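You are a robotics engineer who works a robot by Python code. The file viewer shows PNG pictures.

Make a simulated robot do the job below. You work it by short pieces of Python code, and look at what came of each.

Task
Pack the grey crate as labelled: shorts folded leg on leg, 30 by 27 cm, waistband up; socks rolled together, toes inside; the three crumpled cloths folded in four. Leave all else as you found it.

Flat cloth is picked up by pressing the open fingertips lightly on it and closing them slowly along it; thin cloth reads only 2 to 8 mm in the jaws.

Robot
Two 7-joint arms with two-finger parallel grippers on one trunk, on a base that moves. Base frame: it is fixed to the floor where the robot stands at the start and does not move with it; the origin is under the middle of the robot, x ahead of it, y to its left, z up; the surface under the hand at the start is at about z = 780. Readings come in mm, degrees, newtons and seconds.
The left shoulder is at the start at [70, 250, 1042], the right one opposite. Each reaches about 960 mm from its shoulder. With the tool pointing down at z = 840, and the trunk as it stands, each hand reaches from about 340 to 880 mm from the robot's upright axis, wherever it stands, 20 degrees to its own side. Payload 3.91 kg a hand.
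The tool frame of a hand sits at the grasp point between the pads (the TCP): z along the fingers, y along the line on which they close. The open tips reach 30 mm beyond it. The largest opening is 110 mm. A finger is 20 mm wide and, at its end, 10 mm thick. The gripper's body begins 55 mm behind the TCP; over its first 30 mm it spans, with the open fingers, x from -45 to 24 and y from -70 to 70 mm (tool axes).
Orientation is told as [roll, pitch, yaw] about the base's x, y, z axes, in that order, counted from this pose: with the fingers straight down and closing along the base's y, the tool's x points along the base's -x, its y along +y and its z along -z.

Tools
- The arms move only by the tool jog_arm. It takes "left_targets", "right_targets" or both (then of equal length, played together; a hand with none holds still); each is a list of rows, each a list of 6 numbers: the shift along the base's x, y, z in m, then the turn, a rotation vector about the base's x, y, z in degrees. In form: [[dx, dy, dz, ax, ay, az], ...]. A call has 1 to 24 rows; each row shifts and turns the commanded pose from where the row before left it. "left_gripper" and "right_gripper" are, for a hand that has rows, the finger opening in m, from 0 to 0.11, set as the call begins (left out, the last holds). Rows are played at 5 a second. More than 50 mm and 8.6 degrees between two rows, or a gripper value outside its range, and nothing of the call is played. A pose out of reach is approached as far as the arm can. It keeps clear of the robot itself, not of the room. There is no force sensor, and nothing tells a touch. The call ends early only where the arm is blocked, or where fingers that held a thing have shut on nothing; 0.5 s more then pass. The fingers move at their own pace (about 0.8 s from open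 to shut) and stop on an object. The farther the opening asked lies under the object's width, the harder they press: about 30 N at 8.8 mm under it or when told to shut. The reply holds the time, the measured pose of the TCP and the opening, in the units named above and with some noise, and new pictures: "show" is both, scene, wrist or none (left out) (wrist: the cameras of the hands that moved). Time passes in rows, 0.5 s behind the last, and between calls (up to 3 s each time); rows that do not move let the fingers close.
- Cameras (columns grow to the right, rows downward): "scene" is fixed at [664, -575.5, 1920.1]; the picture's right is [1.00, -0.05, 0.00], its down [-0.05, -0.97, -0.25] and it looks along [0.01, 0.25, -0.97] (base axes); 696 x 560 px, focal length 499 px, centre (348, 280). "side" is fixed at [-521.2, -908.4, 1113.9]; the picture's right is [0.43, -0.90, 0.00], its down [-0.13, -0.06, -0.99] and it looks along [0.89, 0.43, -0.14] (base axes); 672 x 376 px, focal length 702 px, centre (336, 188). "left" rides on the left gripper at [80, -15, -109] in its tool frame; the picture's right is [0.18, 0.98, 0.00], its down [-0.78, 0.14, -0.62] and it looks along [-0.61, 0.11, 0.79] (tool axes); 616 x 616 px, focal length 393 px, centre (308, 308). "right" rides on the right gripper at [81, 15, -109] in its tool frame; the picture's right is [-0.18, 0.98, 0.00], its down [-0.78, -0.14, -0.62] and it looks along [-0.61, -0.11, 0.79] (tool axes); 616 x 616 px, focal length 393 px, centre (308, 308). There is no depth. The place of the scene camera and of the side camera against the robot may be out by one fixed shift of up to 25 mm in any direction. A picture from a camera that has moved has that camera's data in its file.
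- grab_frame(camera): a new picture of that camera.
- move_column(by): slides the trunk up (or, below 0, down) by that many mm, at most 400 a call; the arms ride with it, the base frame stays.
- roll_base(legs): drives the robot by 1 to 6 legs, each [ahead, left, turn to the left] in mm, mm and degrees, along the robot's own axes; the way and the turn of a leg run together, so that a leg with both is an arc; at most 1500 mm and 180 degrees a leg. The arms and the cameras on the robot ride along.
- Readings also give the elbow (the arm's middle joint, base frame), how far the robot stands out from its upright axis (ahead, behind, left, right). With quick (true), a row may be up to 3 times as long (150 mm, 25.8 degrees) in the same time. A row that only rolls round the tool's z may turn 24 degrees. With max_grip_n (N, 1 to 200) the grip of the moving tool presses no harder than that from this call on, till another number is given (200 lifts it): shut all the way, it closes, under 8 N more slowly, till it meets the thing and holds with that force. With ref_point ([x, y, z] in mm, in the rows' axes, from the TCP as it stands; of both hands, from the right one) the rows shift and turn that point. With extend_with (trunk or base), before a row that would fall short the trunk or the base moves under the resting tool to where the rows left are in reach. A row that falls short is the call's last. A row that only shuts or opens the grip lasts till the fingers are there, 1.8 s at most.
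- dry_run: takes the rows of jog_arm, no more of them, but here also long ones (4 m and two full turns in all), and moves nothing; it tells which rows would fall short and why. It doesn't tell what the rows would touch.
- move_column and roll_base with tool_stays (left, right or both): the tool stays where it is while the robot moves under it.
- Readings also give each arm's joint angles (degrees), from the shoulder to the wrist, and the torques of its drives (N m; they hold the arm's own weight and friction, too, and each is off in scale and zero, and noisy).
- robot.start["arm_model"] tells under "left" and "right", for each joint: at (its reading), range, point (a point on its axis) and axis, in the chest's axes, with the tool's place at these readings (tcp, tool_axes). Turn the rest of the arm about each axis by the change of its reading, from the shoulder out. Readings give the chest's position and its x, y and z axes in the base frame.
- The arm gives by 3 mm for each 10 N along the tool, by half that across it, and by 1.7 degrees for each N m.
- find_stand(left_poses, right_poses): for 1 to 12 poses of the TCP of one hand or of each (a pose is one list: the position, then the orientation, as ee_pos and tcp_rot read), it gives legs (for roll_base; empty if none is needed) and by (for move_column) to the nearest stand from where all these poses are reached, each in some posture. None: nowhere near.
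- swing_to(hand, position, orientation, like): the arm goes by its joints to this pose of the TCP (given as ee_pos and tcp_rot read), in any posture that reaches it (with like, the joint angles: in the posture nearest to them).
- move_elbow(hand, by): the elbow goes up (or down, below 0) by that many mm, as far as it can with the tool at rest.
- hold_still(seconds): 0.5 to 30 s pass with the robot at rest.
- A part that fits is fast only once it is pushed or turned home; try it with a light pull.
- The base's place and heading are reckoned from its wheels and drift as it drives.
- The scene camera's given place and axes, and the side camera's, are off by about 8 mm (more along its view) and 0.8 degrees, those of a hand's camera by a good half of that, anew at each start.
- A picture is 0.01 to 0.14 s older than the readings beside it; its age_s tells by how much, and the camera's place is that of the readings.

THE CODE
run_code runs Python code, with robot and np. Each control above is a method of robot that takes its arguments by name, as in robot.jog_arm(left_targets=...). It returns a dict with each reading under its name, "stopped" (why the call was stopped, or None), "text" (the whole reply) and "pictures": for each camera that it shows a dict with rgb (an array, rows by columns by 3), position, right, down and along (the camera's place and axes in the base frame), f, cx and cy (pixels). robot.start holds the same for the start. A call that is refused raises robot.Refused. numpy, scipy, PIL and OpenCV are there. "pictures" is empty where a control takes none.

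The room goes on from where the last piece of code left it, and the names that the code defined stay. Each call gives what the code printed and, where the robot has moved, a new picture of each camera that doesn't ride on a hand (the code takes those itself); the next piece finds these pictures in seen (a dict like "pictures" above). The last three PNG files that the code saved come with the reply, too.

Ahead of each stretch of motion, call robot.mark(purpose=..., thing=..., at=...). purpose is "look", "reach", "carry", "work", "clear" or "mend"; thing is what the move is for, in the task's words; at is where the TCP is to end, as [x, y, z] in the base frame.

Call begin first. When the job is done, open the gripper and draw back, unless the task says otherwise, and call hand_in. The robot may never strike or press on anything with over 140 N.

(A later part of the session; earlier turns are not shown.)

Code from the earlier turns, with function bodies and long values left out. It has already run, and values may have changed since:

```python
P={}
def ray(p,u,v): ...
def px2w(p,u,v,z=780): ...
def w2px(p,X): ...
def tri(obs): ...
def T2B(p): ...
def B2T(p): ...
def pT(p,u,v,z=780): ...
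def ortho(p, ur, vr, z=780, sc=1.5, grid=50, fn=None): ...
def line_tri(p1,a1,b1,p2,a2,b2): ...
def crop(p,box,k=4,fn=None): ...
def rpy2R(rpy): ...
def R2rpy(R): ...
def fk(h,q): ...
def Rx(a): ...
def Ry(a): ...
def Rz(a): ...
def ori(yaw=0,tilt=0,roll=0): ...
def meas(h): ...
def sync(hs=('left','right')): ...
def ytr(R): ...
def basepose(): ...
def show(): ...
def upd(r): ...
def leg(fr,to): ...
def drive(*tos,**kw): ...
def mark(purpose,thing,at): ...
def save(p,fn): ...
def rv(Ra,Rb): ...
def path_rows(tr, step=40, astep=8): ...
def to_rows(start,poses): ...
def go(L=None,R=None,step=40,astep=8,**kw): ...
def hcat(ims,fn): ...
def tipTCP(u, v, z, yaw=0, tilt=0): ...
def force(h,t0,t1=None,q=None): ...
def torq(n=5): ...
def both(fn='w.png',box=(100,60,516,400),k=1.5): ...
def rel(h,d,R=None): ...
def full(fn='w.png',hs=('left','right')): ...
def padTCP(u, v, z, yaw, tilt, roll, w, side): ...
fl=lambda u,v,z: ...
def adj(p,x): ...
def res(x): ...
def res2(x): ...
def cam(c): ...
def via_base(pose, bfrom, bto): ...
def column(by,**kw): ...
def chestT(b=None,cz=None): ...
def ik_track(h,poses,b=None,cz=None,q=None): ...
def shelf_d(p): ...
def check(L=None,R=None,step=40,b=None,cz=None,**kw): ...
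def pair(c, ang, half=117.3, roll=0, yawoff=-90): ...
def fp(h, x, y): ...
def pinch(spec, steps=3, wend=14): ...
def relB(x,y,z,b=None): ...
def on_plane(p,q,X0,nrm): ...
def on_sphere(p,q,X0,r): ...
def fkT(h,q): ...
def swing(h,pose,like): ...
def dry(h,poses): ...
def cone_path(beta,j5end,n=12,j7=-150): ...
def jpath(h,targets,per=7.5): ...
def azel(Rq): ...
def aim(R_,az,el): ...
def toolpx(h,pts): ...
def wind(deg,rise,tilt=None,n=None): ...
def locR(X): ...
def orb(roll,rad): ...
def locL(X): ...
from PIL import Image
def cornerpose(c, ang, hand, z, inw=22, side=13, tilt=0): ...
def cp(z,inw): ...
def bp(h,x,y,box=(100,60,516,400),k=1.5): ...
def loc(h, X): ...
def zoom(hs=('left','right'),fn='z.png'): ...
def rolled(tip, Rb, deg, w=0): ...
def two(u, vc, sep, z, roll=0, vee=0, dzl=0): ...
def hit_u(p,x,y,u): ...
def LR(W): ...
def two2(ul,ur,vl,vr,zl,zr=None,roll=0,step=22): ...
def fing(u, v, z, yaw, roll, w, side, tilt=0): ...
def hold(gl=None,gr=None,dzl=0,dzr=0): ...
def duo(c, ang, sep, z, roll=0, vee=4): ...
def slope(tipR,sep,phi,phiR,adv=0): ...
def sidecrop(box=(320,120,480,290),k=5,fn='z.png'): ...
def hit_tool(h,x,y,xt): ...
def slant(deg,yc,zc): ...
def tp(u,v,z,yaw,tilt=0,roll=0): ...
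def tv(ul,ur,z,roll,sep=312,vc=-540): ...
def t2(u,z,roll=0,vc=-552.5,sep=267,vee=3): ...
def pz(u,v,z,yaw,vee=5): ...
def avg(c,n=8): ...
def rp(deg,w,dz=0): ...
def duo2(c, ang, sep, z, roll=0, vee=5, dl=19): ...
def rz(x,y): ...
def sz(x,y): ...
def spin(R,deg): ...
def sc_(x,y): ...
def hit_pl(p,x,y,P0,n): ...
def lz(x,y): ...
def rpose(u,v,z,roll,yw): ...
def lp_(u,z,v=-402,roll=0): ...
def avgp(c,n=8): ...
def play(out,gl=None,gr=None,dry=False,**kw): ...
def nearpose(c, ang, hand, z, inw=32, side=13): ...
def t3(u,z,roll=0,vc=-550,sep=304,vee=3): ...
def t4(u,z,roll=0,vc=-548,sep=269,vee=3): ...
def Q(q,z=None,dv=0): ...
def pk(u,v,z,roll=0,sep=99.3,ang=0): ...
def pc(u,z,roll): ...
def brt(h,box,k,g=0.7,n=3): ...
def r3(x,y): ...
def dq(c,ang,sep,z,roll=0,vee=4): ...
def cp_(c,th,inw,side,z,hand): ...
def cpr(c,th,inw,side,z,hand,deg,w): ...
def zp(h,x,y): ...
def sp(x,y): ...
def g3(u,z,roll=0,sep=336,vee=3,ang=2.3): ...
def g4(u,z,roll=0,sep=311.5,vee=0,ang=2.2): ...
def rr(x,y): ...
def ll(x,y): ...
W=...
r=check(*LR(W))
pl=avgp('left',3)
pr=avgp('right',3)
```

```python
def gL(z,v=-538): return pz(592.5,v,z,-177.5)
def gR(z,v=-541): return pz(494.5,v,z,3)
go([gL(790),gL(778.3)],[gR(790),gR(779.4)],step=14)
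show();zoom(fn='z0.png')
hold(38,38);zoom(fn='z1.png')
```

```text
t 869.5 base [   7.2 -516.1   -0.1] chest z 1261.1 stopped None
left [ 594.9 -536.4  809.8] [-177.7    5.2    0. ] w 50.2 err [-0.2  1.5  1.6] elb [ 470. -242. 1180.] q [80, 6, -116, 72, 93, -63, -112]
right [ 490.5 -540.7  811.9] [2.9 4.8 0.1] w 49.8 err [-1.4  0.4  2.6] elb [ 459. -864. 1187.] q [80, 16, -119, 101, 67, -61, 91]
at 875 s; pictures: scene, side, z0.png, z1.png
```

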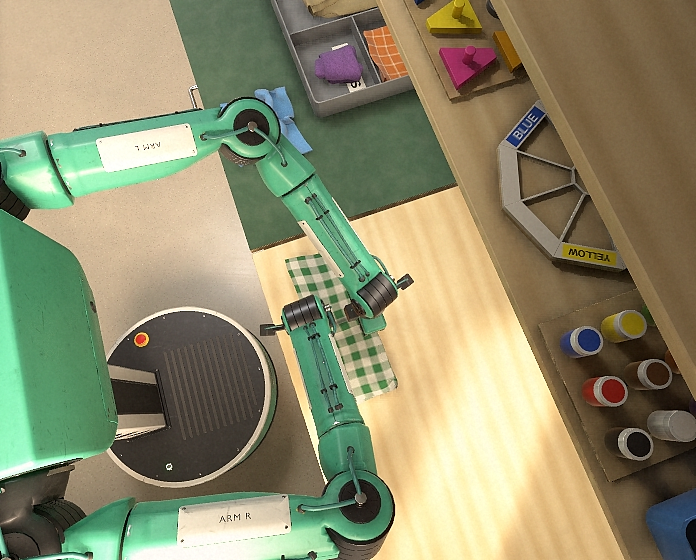

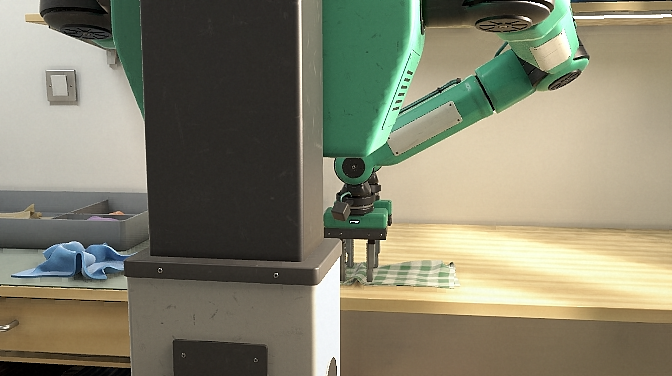

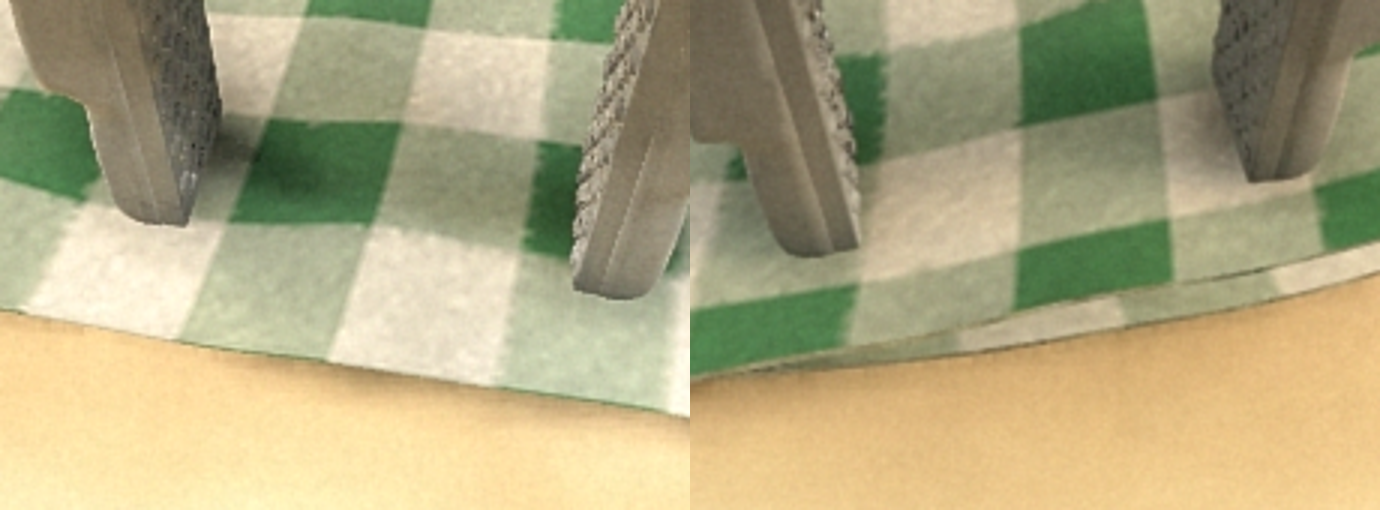

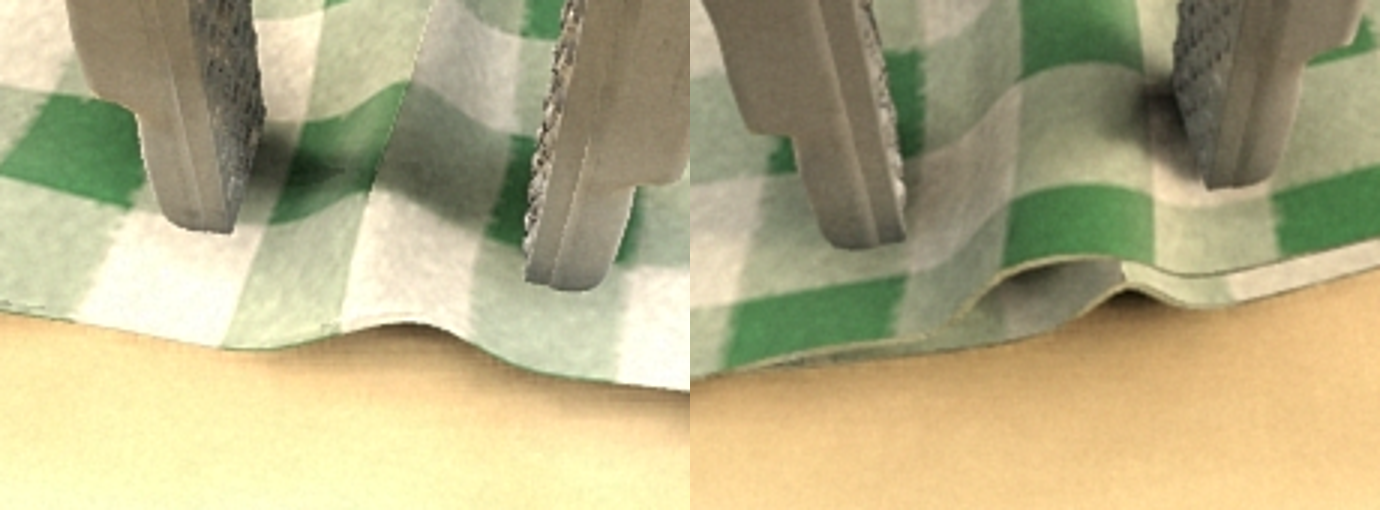

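```python
hold(26,26);zoom(fn='z1.png');show()
```

```text
t 875.6 base [   7.2 -516.1   -0.1] chest z 1260.8 stopped None
left [ 595.2 -536.6  810. ] [-177.4    5.1   -0.1] w 25.1 err [0.1 1.3 1.8] elb [ 470. -242. 1180.] q [80, 6, -116, 72, 93, -63, -112]
right [ 490.5 -540.8  811.9] [2.9 4.9 0.4] w 24.0 err [-1.4  0.3  2.6] elb [ 459. -864. 1186.] q [80, 16, -119, 101, 67, -61, 91]
at 876 s; pictures: scene, side, z1.png
```

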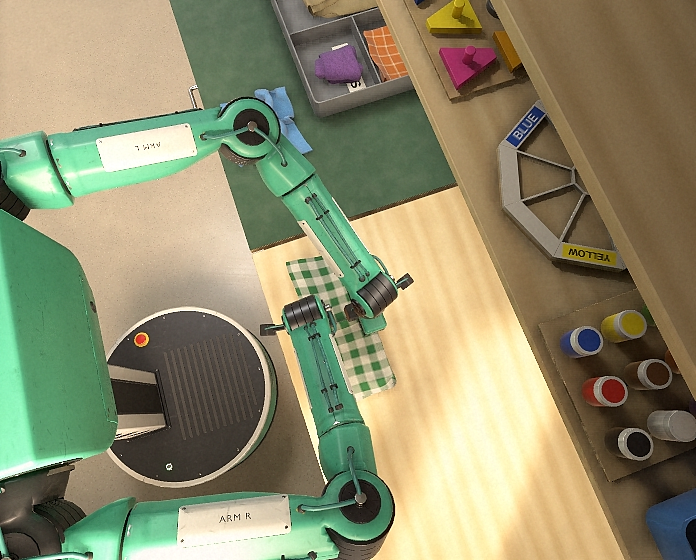

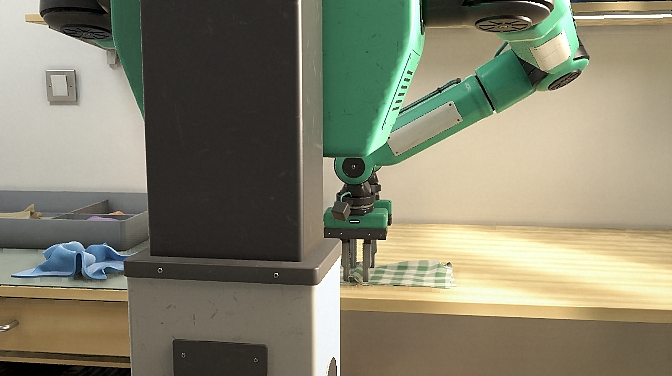

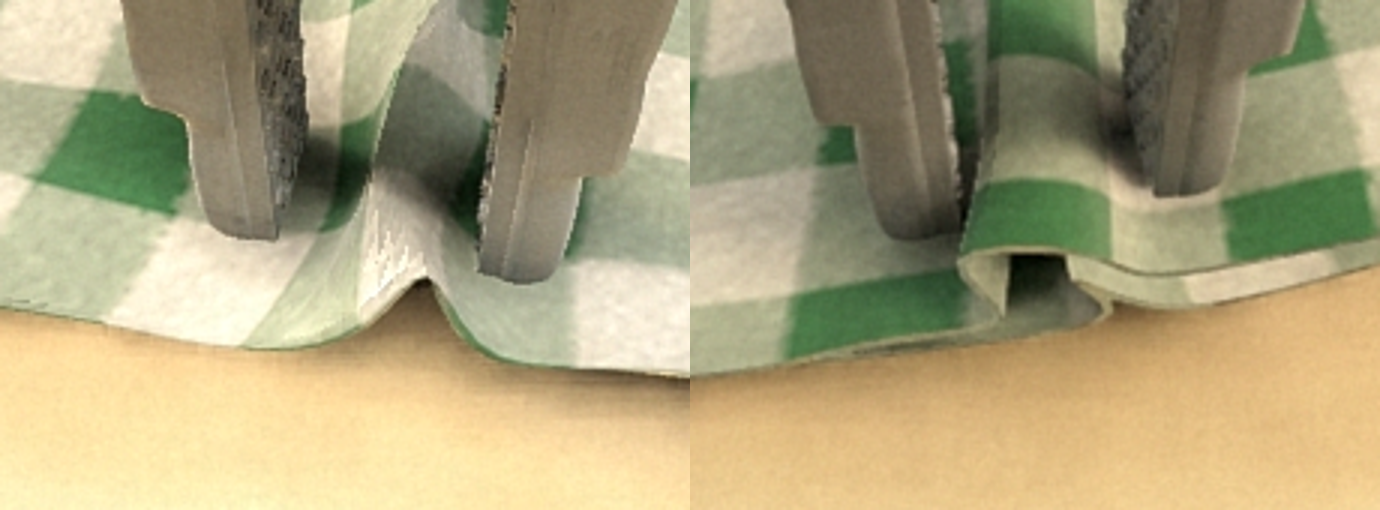

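```python
hold(14,14);zoom(fn='z1.png');show()
```

```text
t 876.6 base [   7.2 -516.1   -0.1] chest z 1261.5 stopped None
left [ 595.3 -536.5  810.1] [-177.4    5.2   -0.2] w 13.3 err [0.2 1.4 1.9] elb [ 470. -243. 1180.] q [79, 6, -116, 71, 93, -63, -112]
right [ 490.5 -540.9  811.9] [2.8 5.1 0.1] w 13.9 err [-1.4  0.2  2.6] elb [ 460. -863. 1189.] q [81, 16, -120, 101, 67, -61, 92]
at 877 s; pictures: scene, side, z1.png
```

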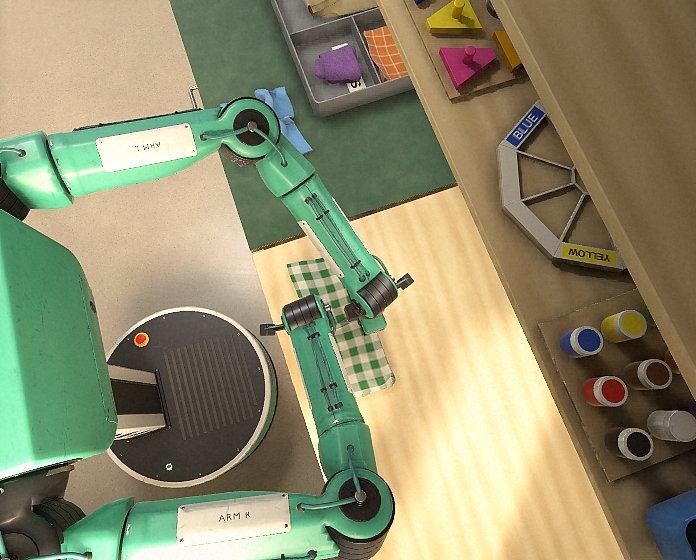

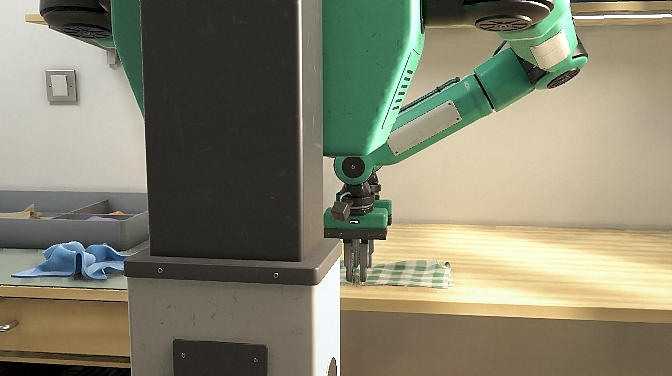

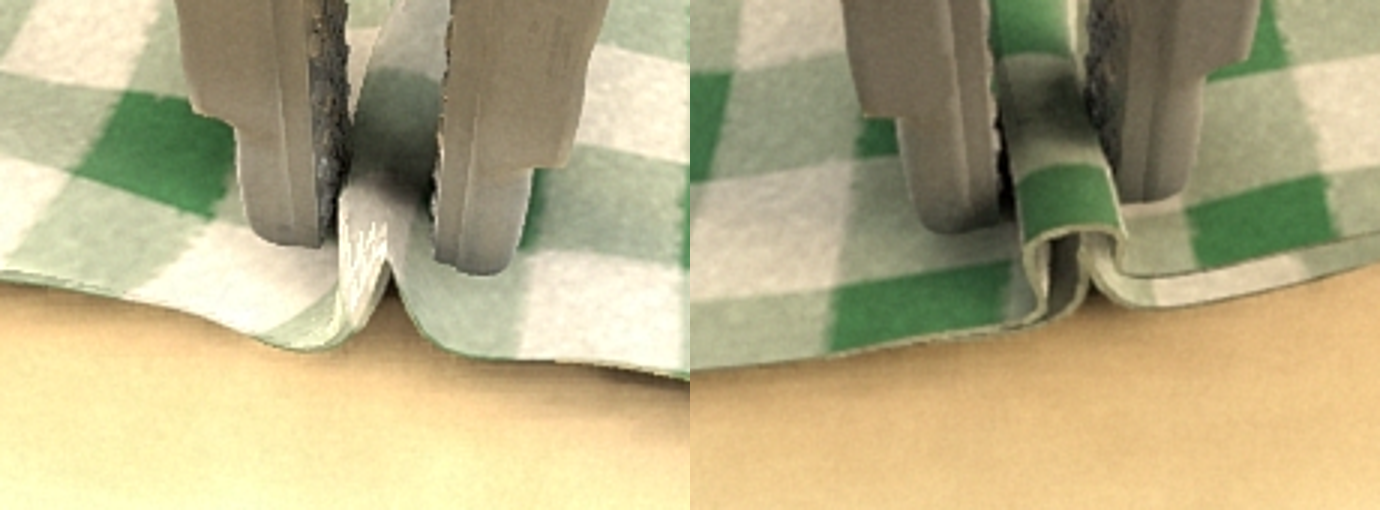

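```python
go([gL(788)],[gR(789)],gl=17,gr=17)
go([gL(788)],[gR(789)],gl=38,gr=38)
go([gL(778.3)],[gR(779.4)]);zoom(fn='z0.png')
hold(26,26);zoom(fn='z1.png')
```

```text
at 884 s; pictures: scene, side, z0.png, z1.png
```

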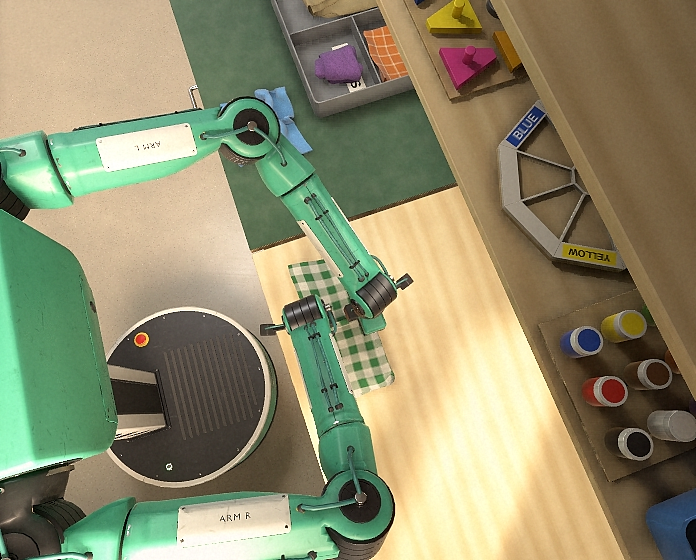

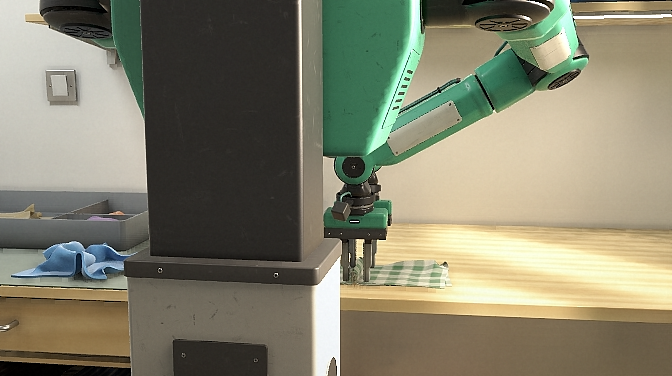

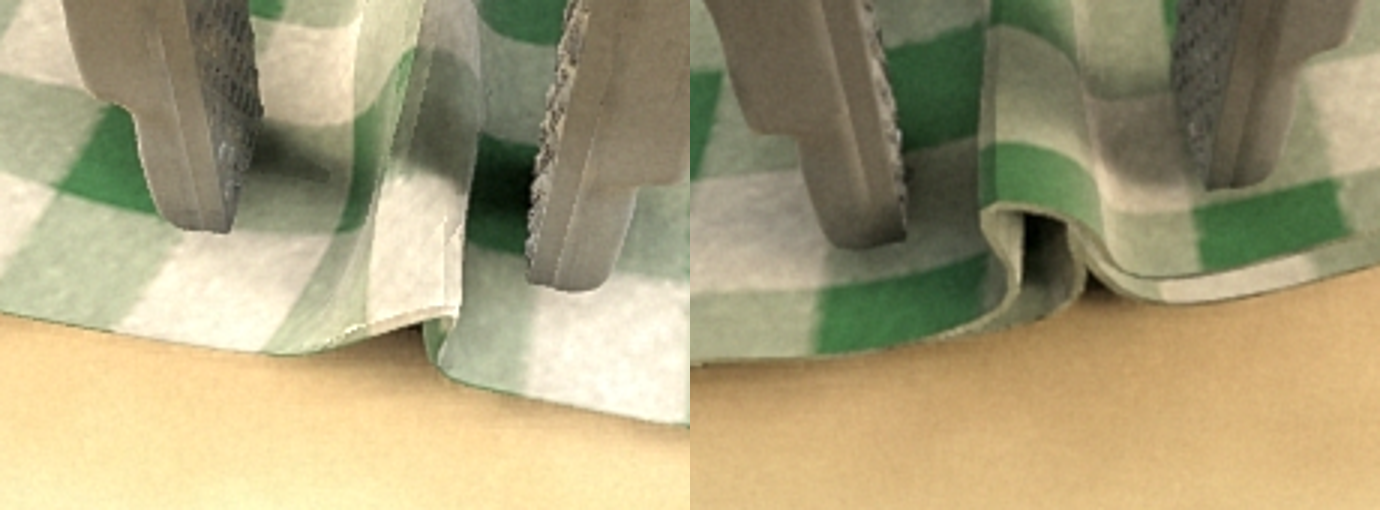

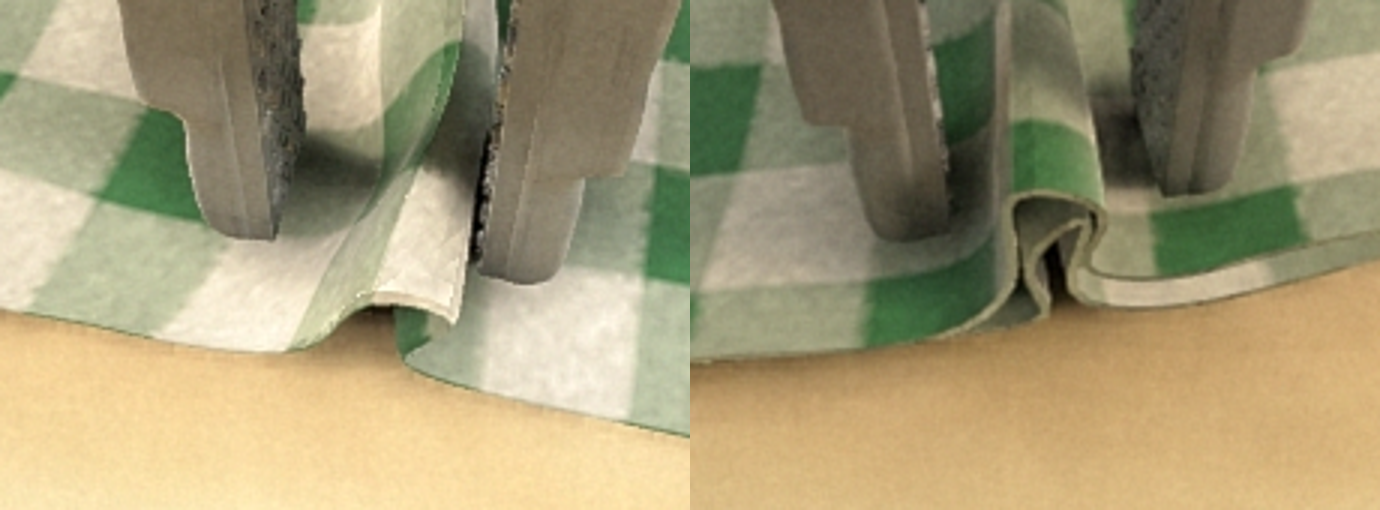

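```python
hold(14,14);zoom(fn='z0.png')
hold(0,0);zoom(fn='z1.png');show()
```

```text
t 890.8 base [   7.2 -516.1   -0.1] chest z 1261.6 stopped None
left [ 594.7 -536.8  810.1] [-177.5    4.9    0.1] w 6.2 err [-0.4  1.   1.9] elb [ 469. -240. 1179.] q [79, 7, -115, 72, 92, -63, -111]
right [ 491.1 -540.7  811.9] [3.  4.9 0.1] w 4.6 err [-0.8  0.5  2.6] elb [ 460. -863. 1187.] q [80, 16, -119, 101, 67, -61, 91]
at 891 s; pictures: scene, side, z0.png, z1.png
```

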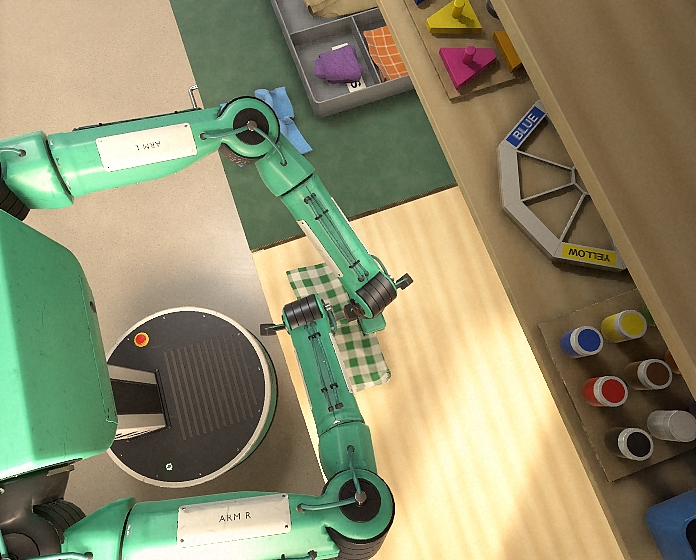

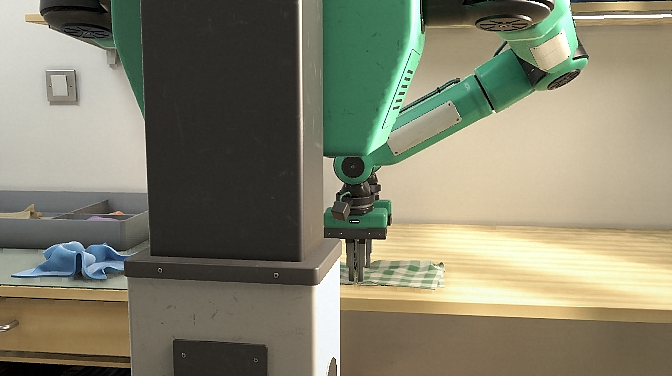

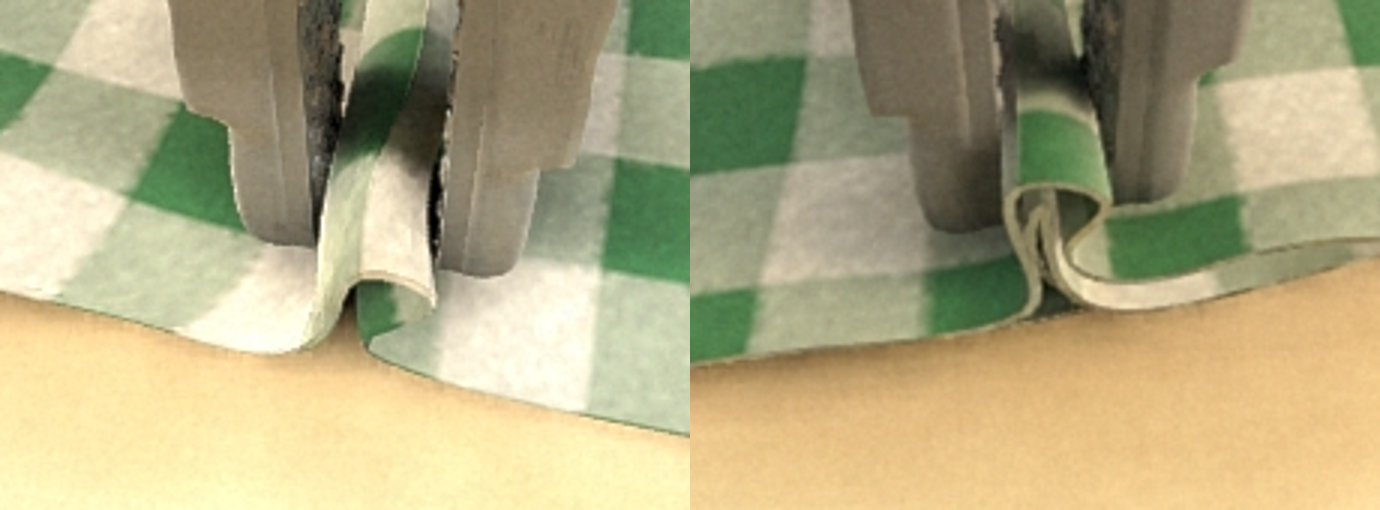

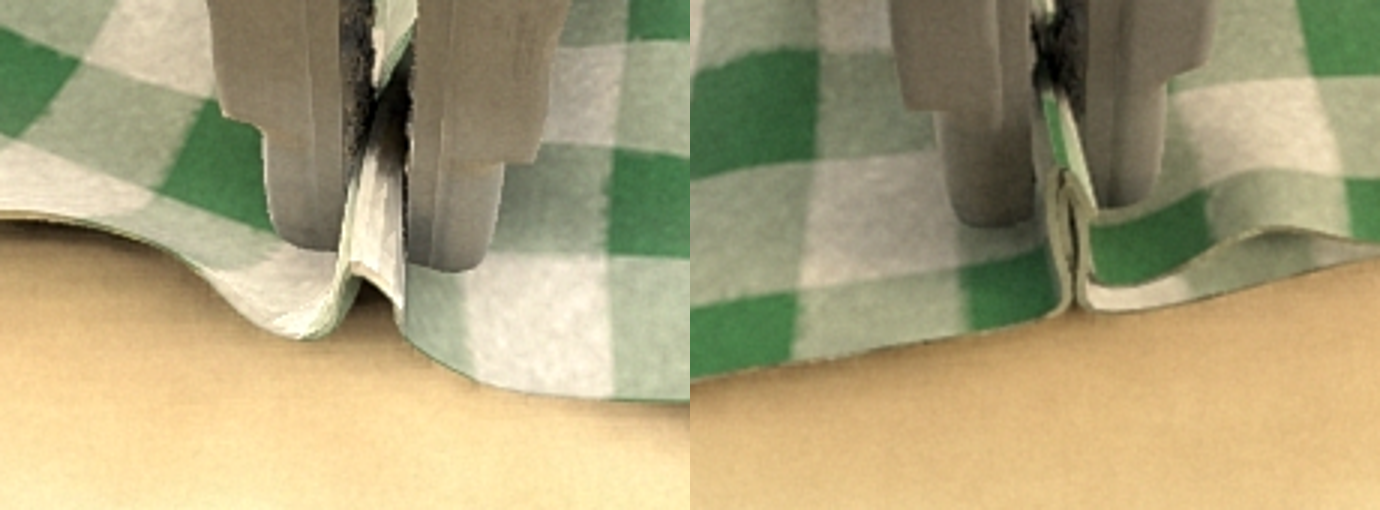

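```python
sepG=98.3
W=[duo((543.5,-539.5),-88.2,sepG,800,0,5),duo((542,-539),-88.2,sepG,900,0,5),duo((535,-537),-85,sepG,975,0,5),duo((520,-530),-45,sepG,1015,0,5),duo((500,-516),0,sepG,1028,0,5)]
r=check(*LR(W));print(r['text'][:200])
if r['text'].startswith('every'):
    mark('work','green checked cloth',[500,-516,1058])
    go(*LR(W[:3]),step=25)
    a=brt('left',(200,40,420,300),3,g=1.0,n=2);b=brt('right',(190,40,410,300),3,g=1.0,n=2);c=Image.fromarray(cam('side')['rgb']).crop((310,160,420,290)).resize((660,780),Image.BICUBIC);hcat([a,b,c],'z1.png')
show()
```

```text
left n 17 ikerr 0 shelf: elb 267 wr 155 cam 162 | elb vmin -240 zmin 1188 cam zmin 931 end [ 429. -104. 1367.] | lim [62. 30. 32. 31. 60. 40. 60.] q [ 108.   27. -113.  113.  100.  -66.   -9.]
right n 17 ikerr 0 shelf: elb 282 wr 242 cam 263 | elb vmin -941 zmin 1197 cam zmin 931 end [ 432. -941. 1321.] | lim [69. 40. 29. 27. 68. 42. 80.] q [ 100.   29. -104.  113.   96.  -73.   -8.]
dry 17 every row is in reach
every row is in reach
t 893.3 base [   7.2 -516.1   -0.1] chest z 1261.2 stopped None
left [ 586.6 -531.2 1005.6] [-174.9    5.1    0.1] w 3.5 err [0.  1.2 0.7] elb [ 471. -196. 1299.] q [96, 13, -108, 87, 102, -75, -104]
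right [ 482.8 -541.9 1005.8] [5.  5.  0.1] w 4.6 err [-0.7 -0.4  0.9] elb [ 454. -896. 1309.] q [98, 22, -109, 115, 85, -72, 89]
at 894 s; pictures: scene, side, z1.png
```

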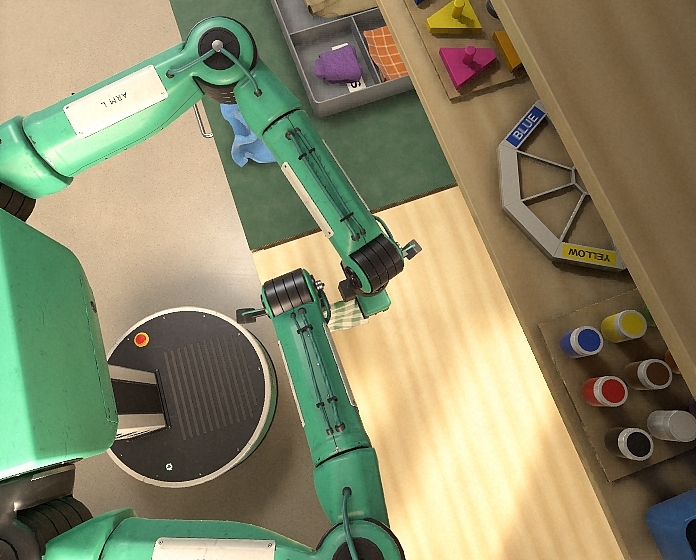

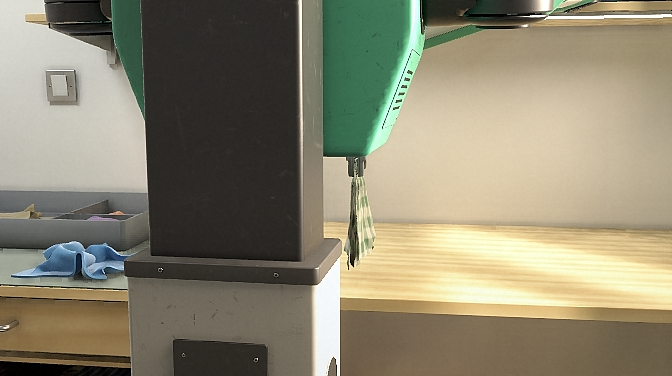

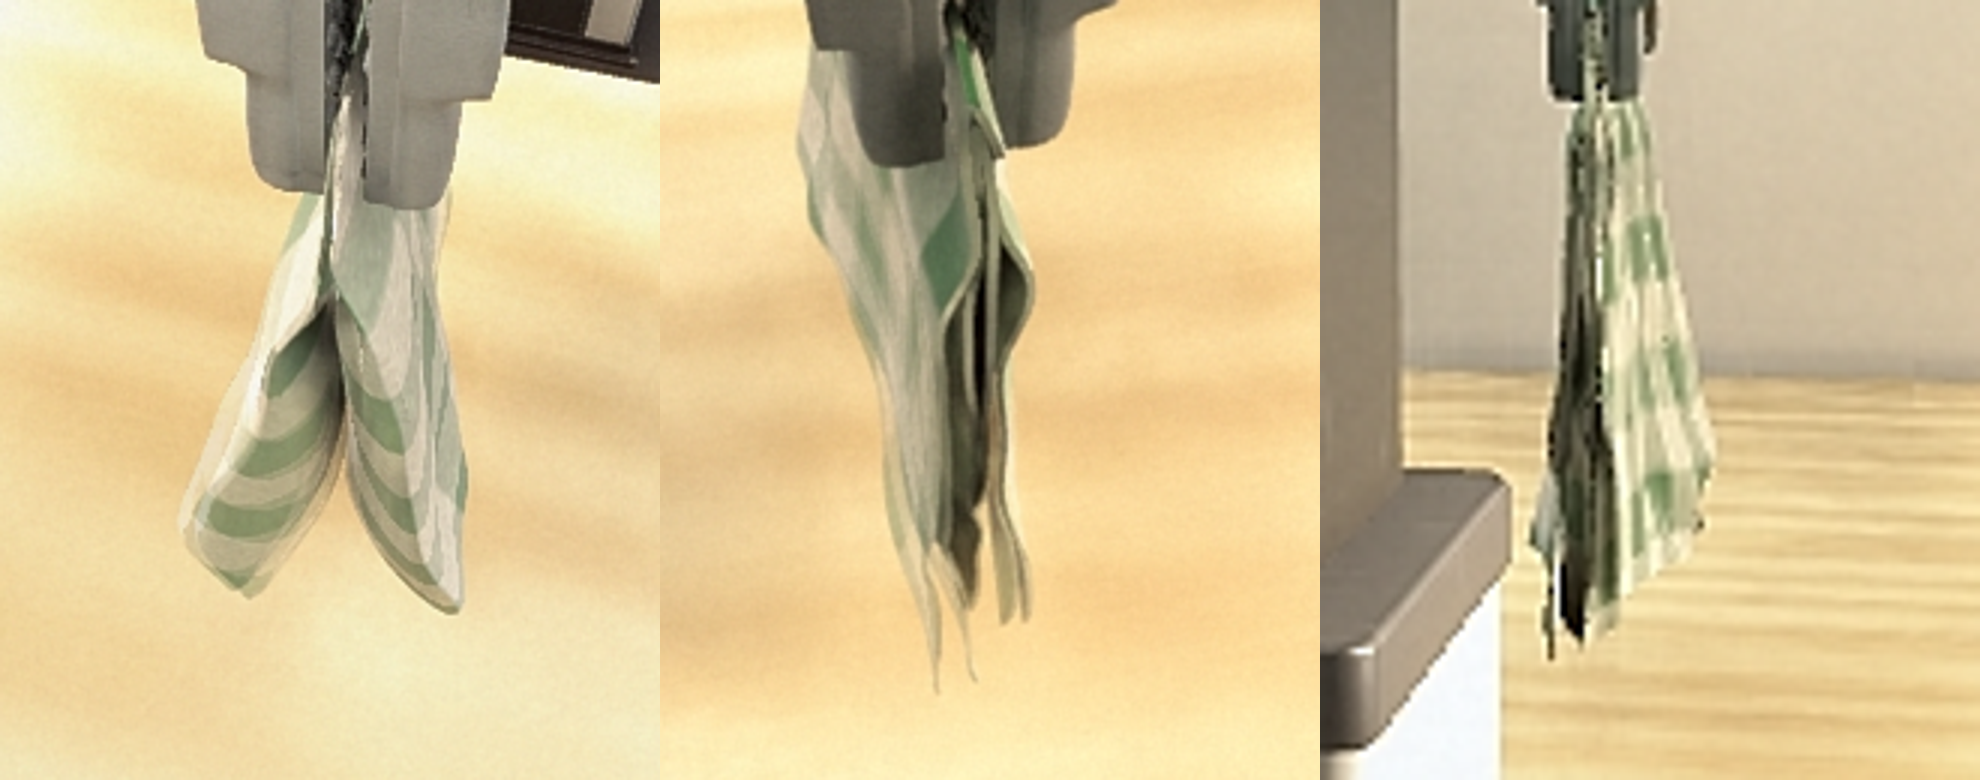

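```python
mark('carry','green checked cloth',[500,-516,1058])
go(*LR(W[3:]),step=30,astep=7)
show();sidecrop((310,120,420,290),6,'z.png');full('w.png')
```

```text
t 898.2 base [   7.2 -516.1   -0.1] chest z 1261.5 stopped None
left [ 499.7 -462.7 1058.7] [-90.2   5.2  -0.3] w 3.4 err [-0.3  1.6  0.8] elb [ 427. -101. 1370.] q [108, 27, -113, 114, 101, -66, -9]
right [ 499.3 -567.5 1059. ] [89.7  5.2  0.1] w 4.5 err [-0.7  0.2  1.1] elb [ 433. -943. 1320.] q [100, 29, -103, 114, 95, -74, -6]
at 898 s; pictures: scene, side, z.png, w.png
```

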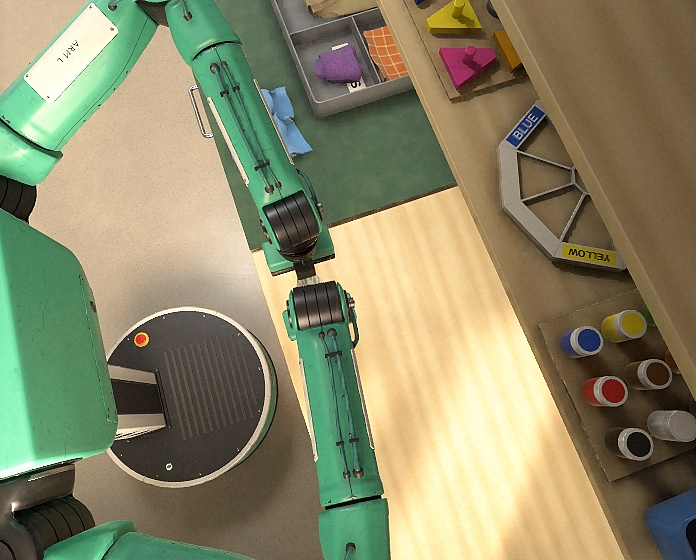

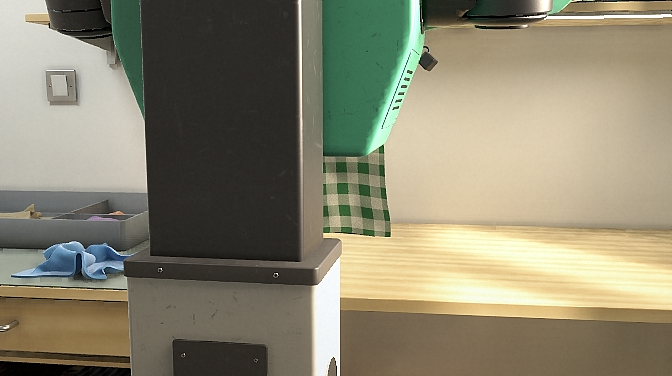

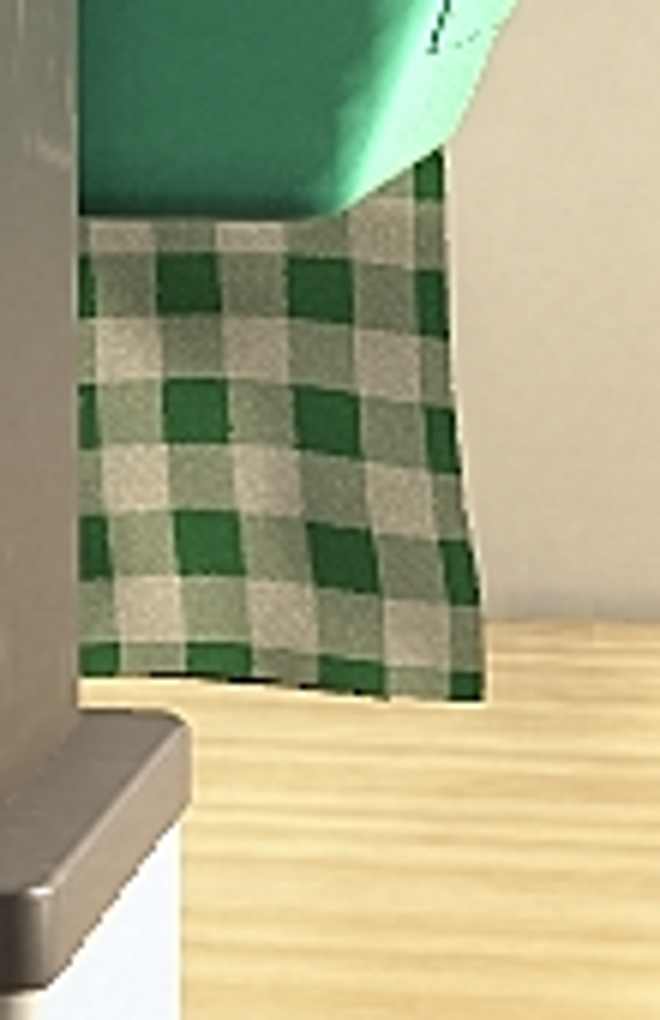

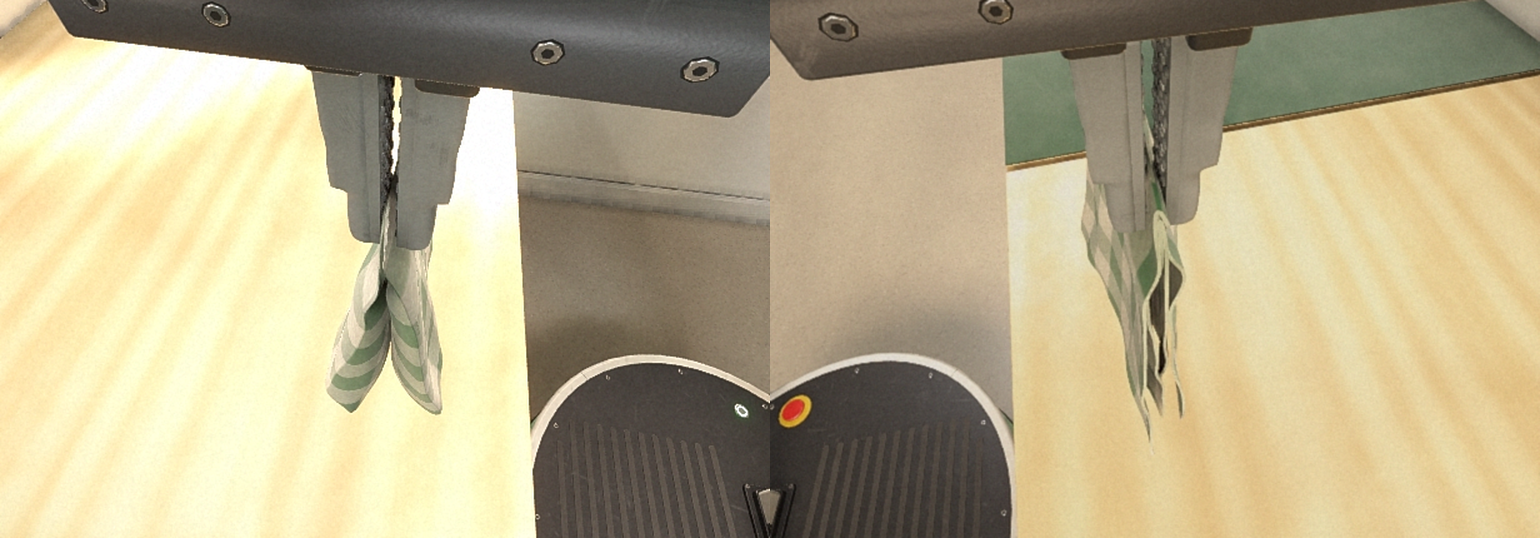

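```python
p=cam('scene')
for zb in(200,250,300):
    A=[pT(p,*q,zb)[:2] for q in[(138.5,166),(164,272)]];Bq=[pT(p,*q,zb)[:2] for q in[(141,340),(169,467)]]
    hA=np.degrees(np.arctan2(*(A[0]-A[1])[::-1]));hB=np.degrees(np.arctan2(*(Bq[0]-Bq[1])[::-1]))
    print(zb,np.round(A),np.round(Bq),round(np.linalg.norm(A[0]-A[1])),round(np.linalg.norm(Bq[0]-Bq[1])),round(hA,1),round(hB,1),(np.mean(A,0)-np.mean(Bq,0)).round())
```

```text
200 [[ 47. 345.]
 [ 39. -88.]] [[ -94. -299.]
 [-103. -731.]] 432 433 88.9 88.8 [141. 643.]
250 [[  60.  314.]
 [  52. -106.]] [[ -77. -311.]
 [ -86. -731.]] 420 420 88.9 88.8 [137. 625.]
300 [[  73.  283.]
 [  65. -125.]] [[ -60. -323.]
 [ -69. -731.]] 407 408 88.9 88.8 [133. 606.]
at 898 s; pictures: none, as the robot has not moved
```

```python
mark('carry','green checked cloth',[625,110,1058])
drive((130,100,0));show();full('w.png')
```

```text
t 901.8 base [134.4  80.5   0.4] chest z 1261.3 stopped None
left [ 620.8  138.7 1059.1] [-89.7   5.1  -0.3] w 3.4 err [0. 0. 0.] elb [ 546.  500. 1370.] q [108, 27, -113, 114, 101, -66, -8]
right [ 621.6   33.7 1059.4] [90.2  5.3  0.1] w 4.5 err [0. 0. 0.] elb [ 558. -341. 1320.] q [100, 29, -103, 114, 95, -74, -6]
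at 902 s; pictures: scene, side, w.png
```

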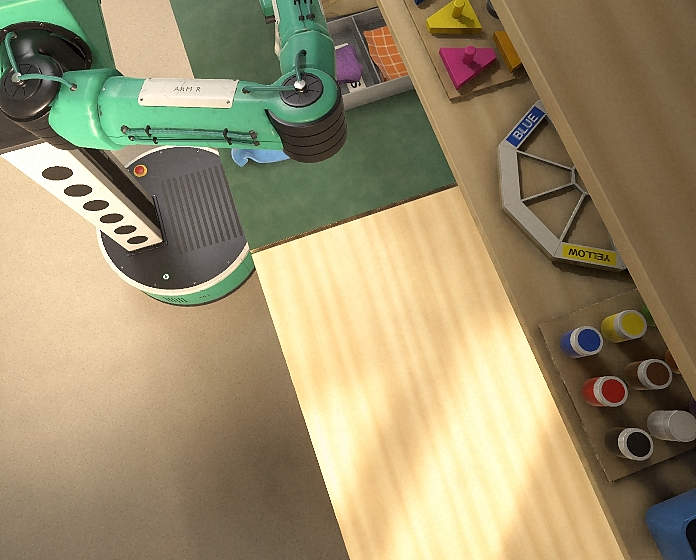

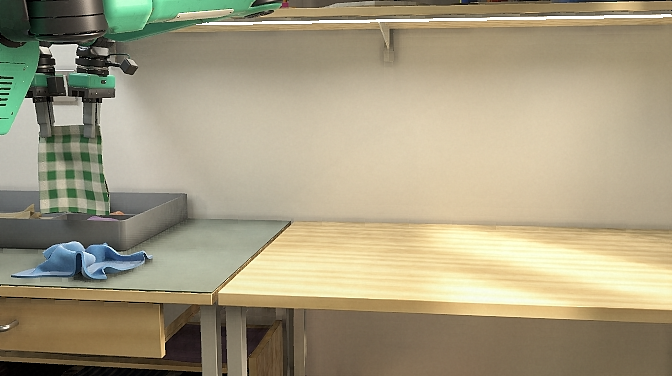

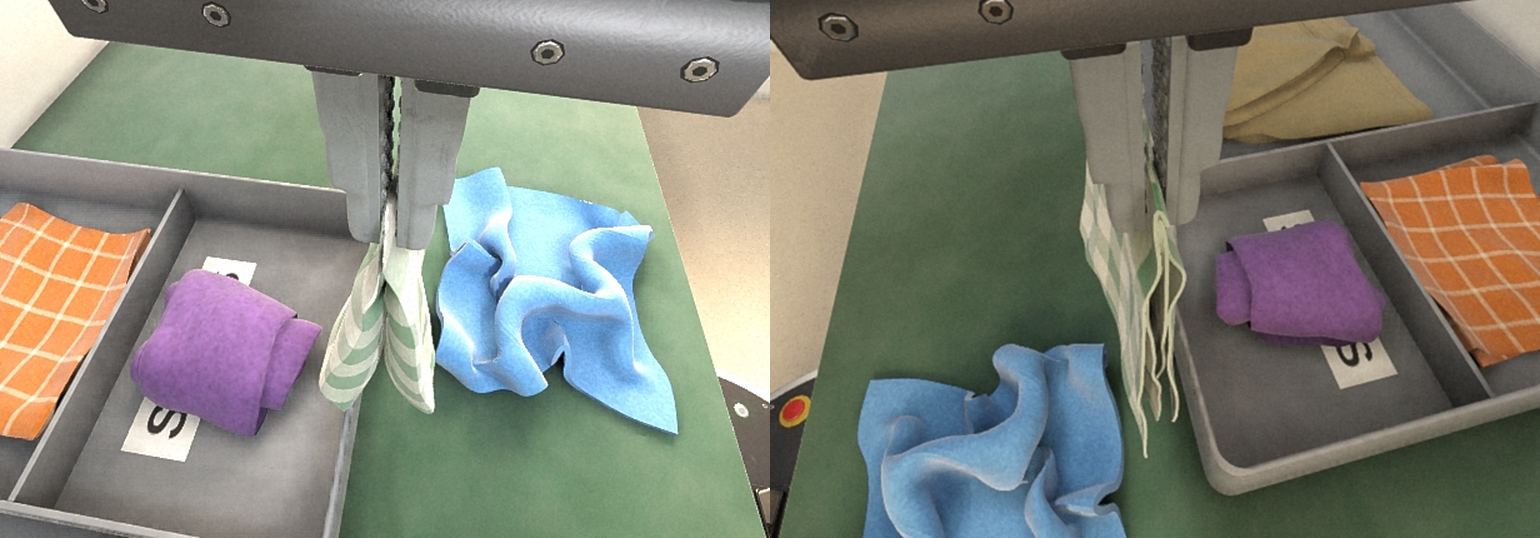

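```python
pl=avgp('left',4);pr=avgp('right',4);BLUE1=(pl,pr)
for nm,h,q,z in[('div/right wall top','left',(182,187),833),('div/left div top','left',(10,500),833),('div/left div top','right',(1320,143),833),('div/right wall','right',(1490,393),833),('rim right a','left',(0,152),847),('rim right b','left',(330,188),847),('rim right c','right',(1250,470),847),('rim right d','right',(1540,388),847),('left div a','left',(100,514),833),('left div b','right',(1490,110),833)]:
    print(nm,h,pT(P[h],*fp(h,*q),z).round())
hcat([ortho(pl,(780,1000),(-40,250),787,2.6,20),ortho(pr,(780,1000),(-40,250),787,2.6,20)],'o.png')
sidecrop((20,100,140,230),8,'z.png')
```

```text
div/right wall top left [819.   3. 833.]
div/left div top left [810. 223. 833.]
div/left div top right [806. 223. 833.]
div/right wall right [823.   0. 833.]
rim right a left [978.   8. 847.]
rim right b left [693. -10. 847.]
rim right c right [662. -15. 847.]
rim right d right [844.  -5. 847.]
left div a left [759. 219. 833.]
left div b right [986. 234. 833.]
at 903 s; pictures: o.png, z.png
```

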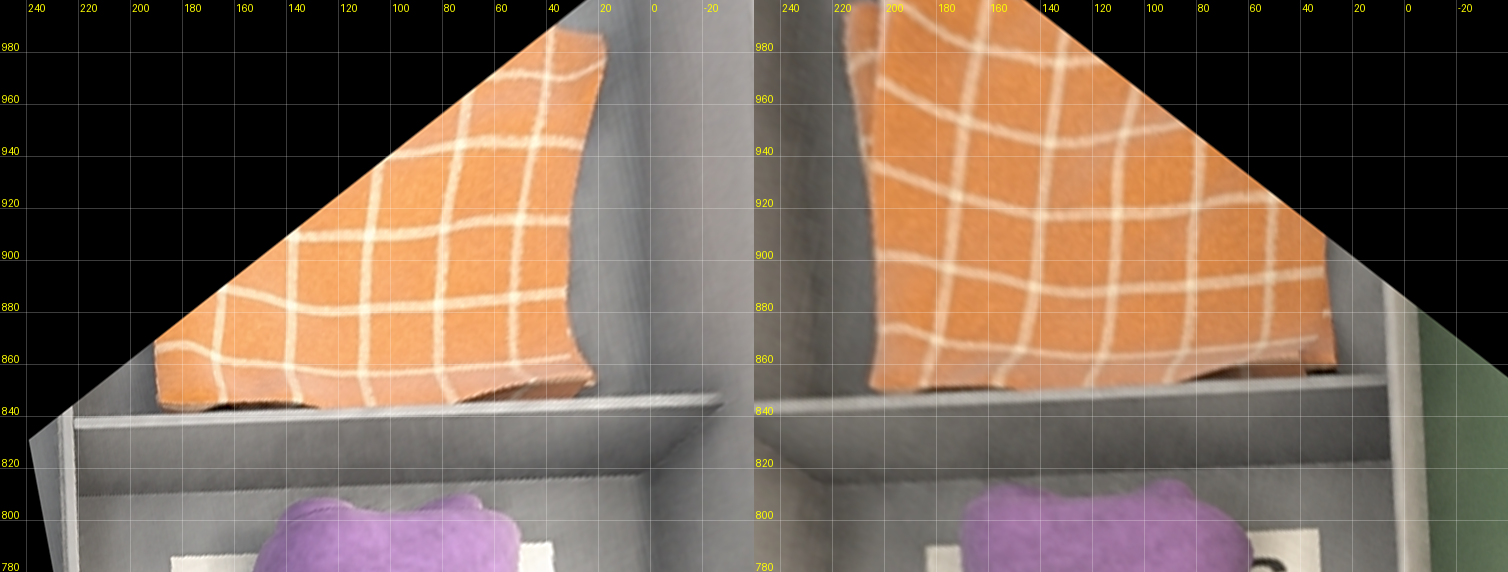

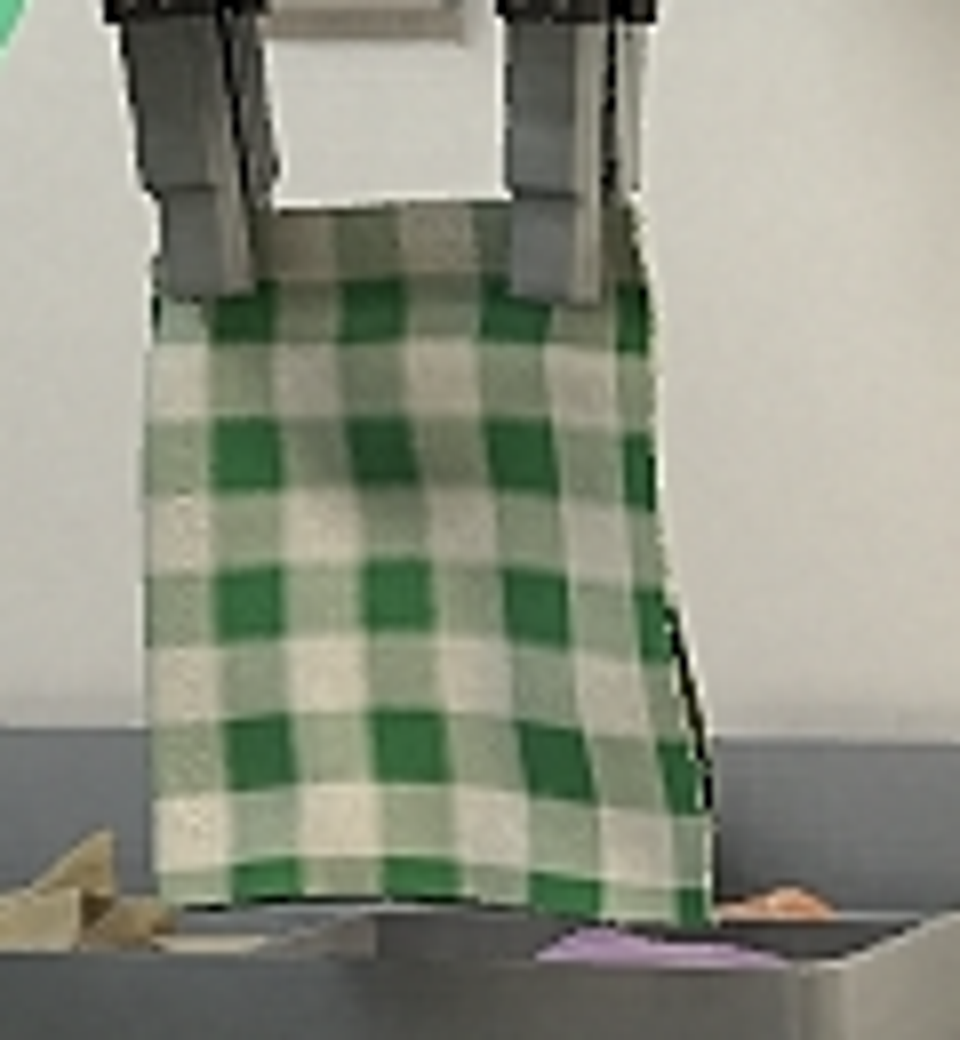

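```python
def pg(u,z,roll): return pk(u,117+(u-950)*0.055,z,roll,sep=sepG,ang=3)
W=[pk(660,95,1027,14,sepG,1),pk(710,102,1024,29,sepG,2),pg(820,1015,44),pg(890,1003,46),pg(955,988,47)]
W2=[pg(1005,972,51),pg(1028,964,54),pg(1028,950,54),pg(1005,934,52),pg(980,917,48),pg(950,895,41),pg(923,869,33),pg(900,841,26),pg(883,818,20),pg(874,808,16)]
r=check(*LR(W));print(r['text'][:200])
r=check(*LR(W+W2[:2]),step=45);print(r['text'][:300])
```

```text
left n 11 ikerr 0 shelf: elb 155 wr 107 cam 150 | elb vmin 432 zmin 1312 cam zmin 1078 end [ 587.  432. 1312.] | lim [ 59.  40.  22.  26.  71.  52. 157.] q [  99.   17. -125.   79.   50.  -43.    3.]
right n 11 ikerr 0 shelf: elb 142 wr 105 cam 146 | elb vmin -337 zmin 1268 cam zmin 1078 end [ 600. -244. 1268.] | lim [ 69.  37.  34.  29.  76.  43. 164.] q [  92.   14. -113.   74.   49.  -46.   -8.]
dry 11 every row is in reach
every row is in reach
left n 14 ikerr 0 shelf: elb 144 wr 107 cam 150 | elb vmin 395 zmin 1264 cam zmin 1041 end [ 598.  395. 1264.] | lim [ 59.  34.  22.  26.  71.  52. 157.] q [  92.   11. -125.   61.   43.  -35.    3.]
right n 14 ikerr 0 shelf: elb 140 wr 105 cam 146 | elb vmin -337 zmin 1226 cam zmin 1041 end [ 604. -195. 1226.] | lim [ 69.  30.  34.  29.  76.  43. 162.] q [  86.    7. -113.   55.   43.  -36.   -9.]
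dry 14 every row is in reach
every row is in reach
at 903 s; pictures: scene, side
```

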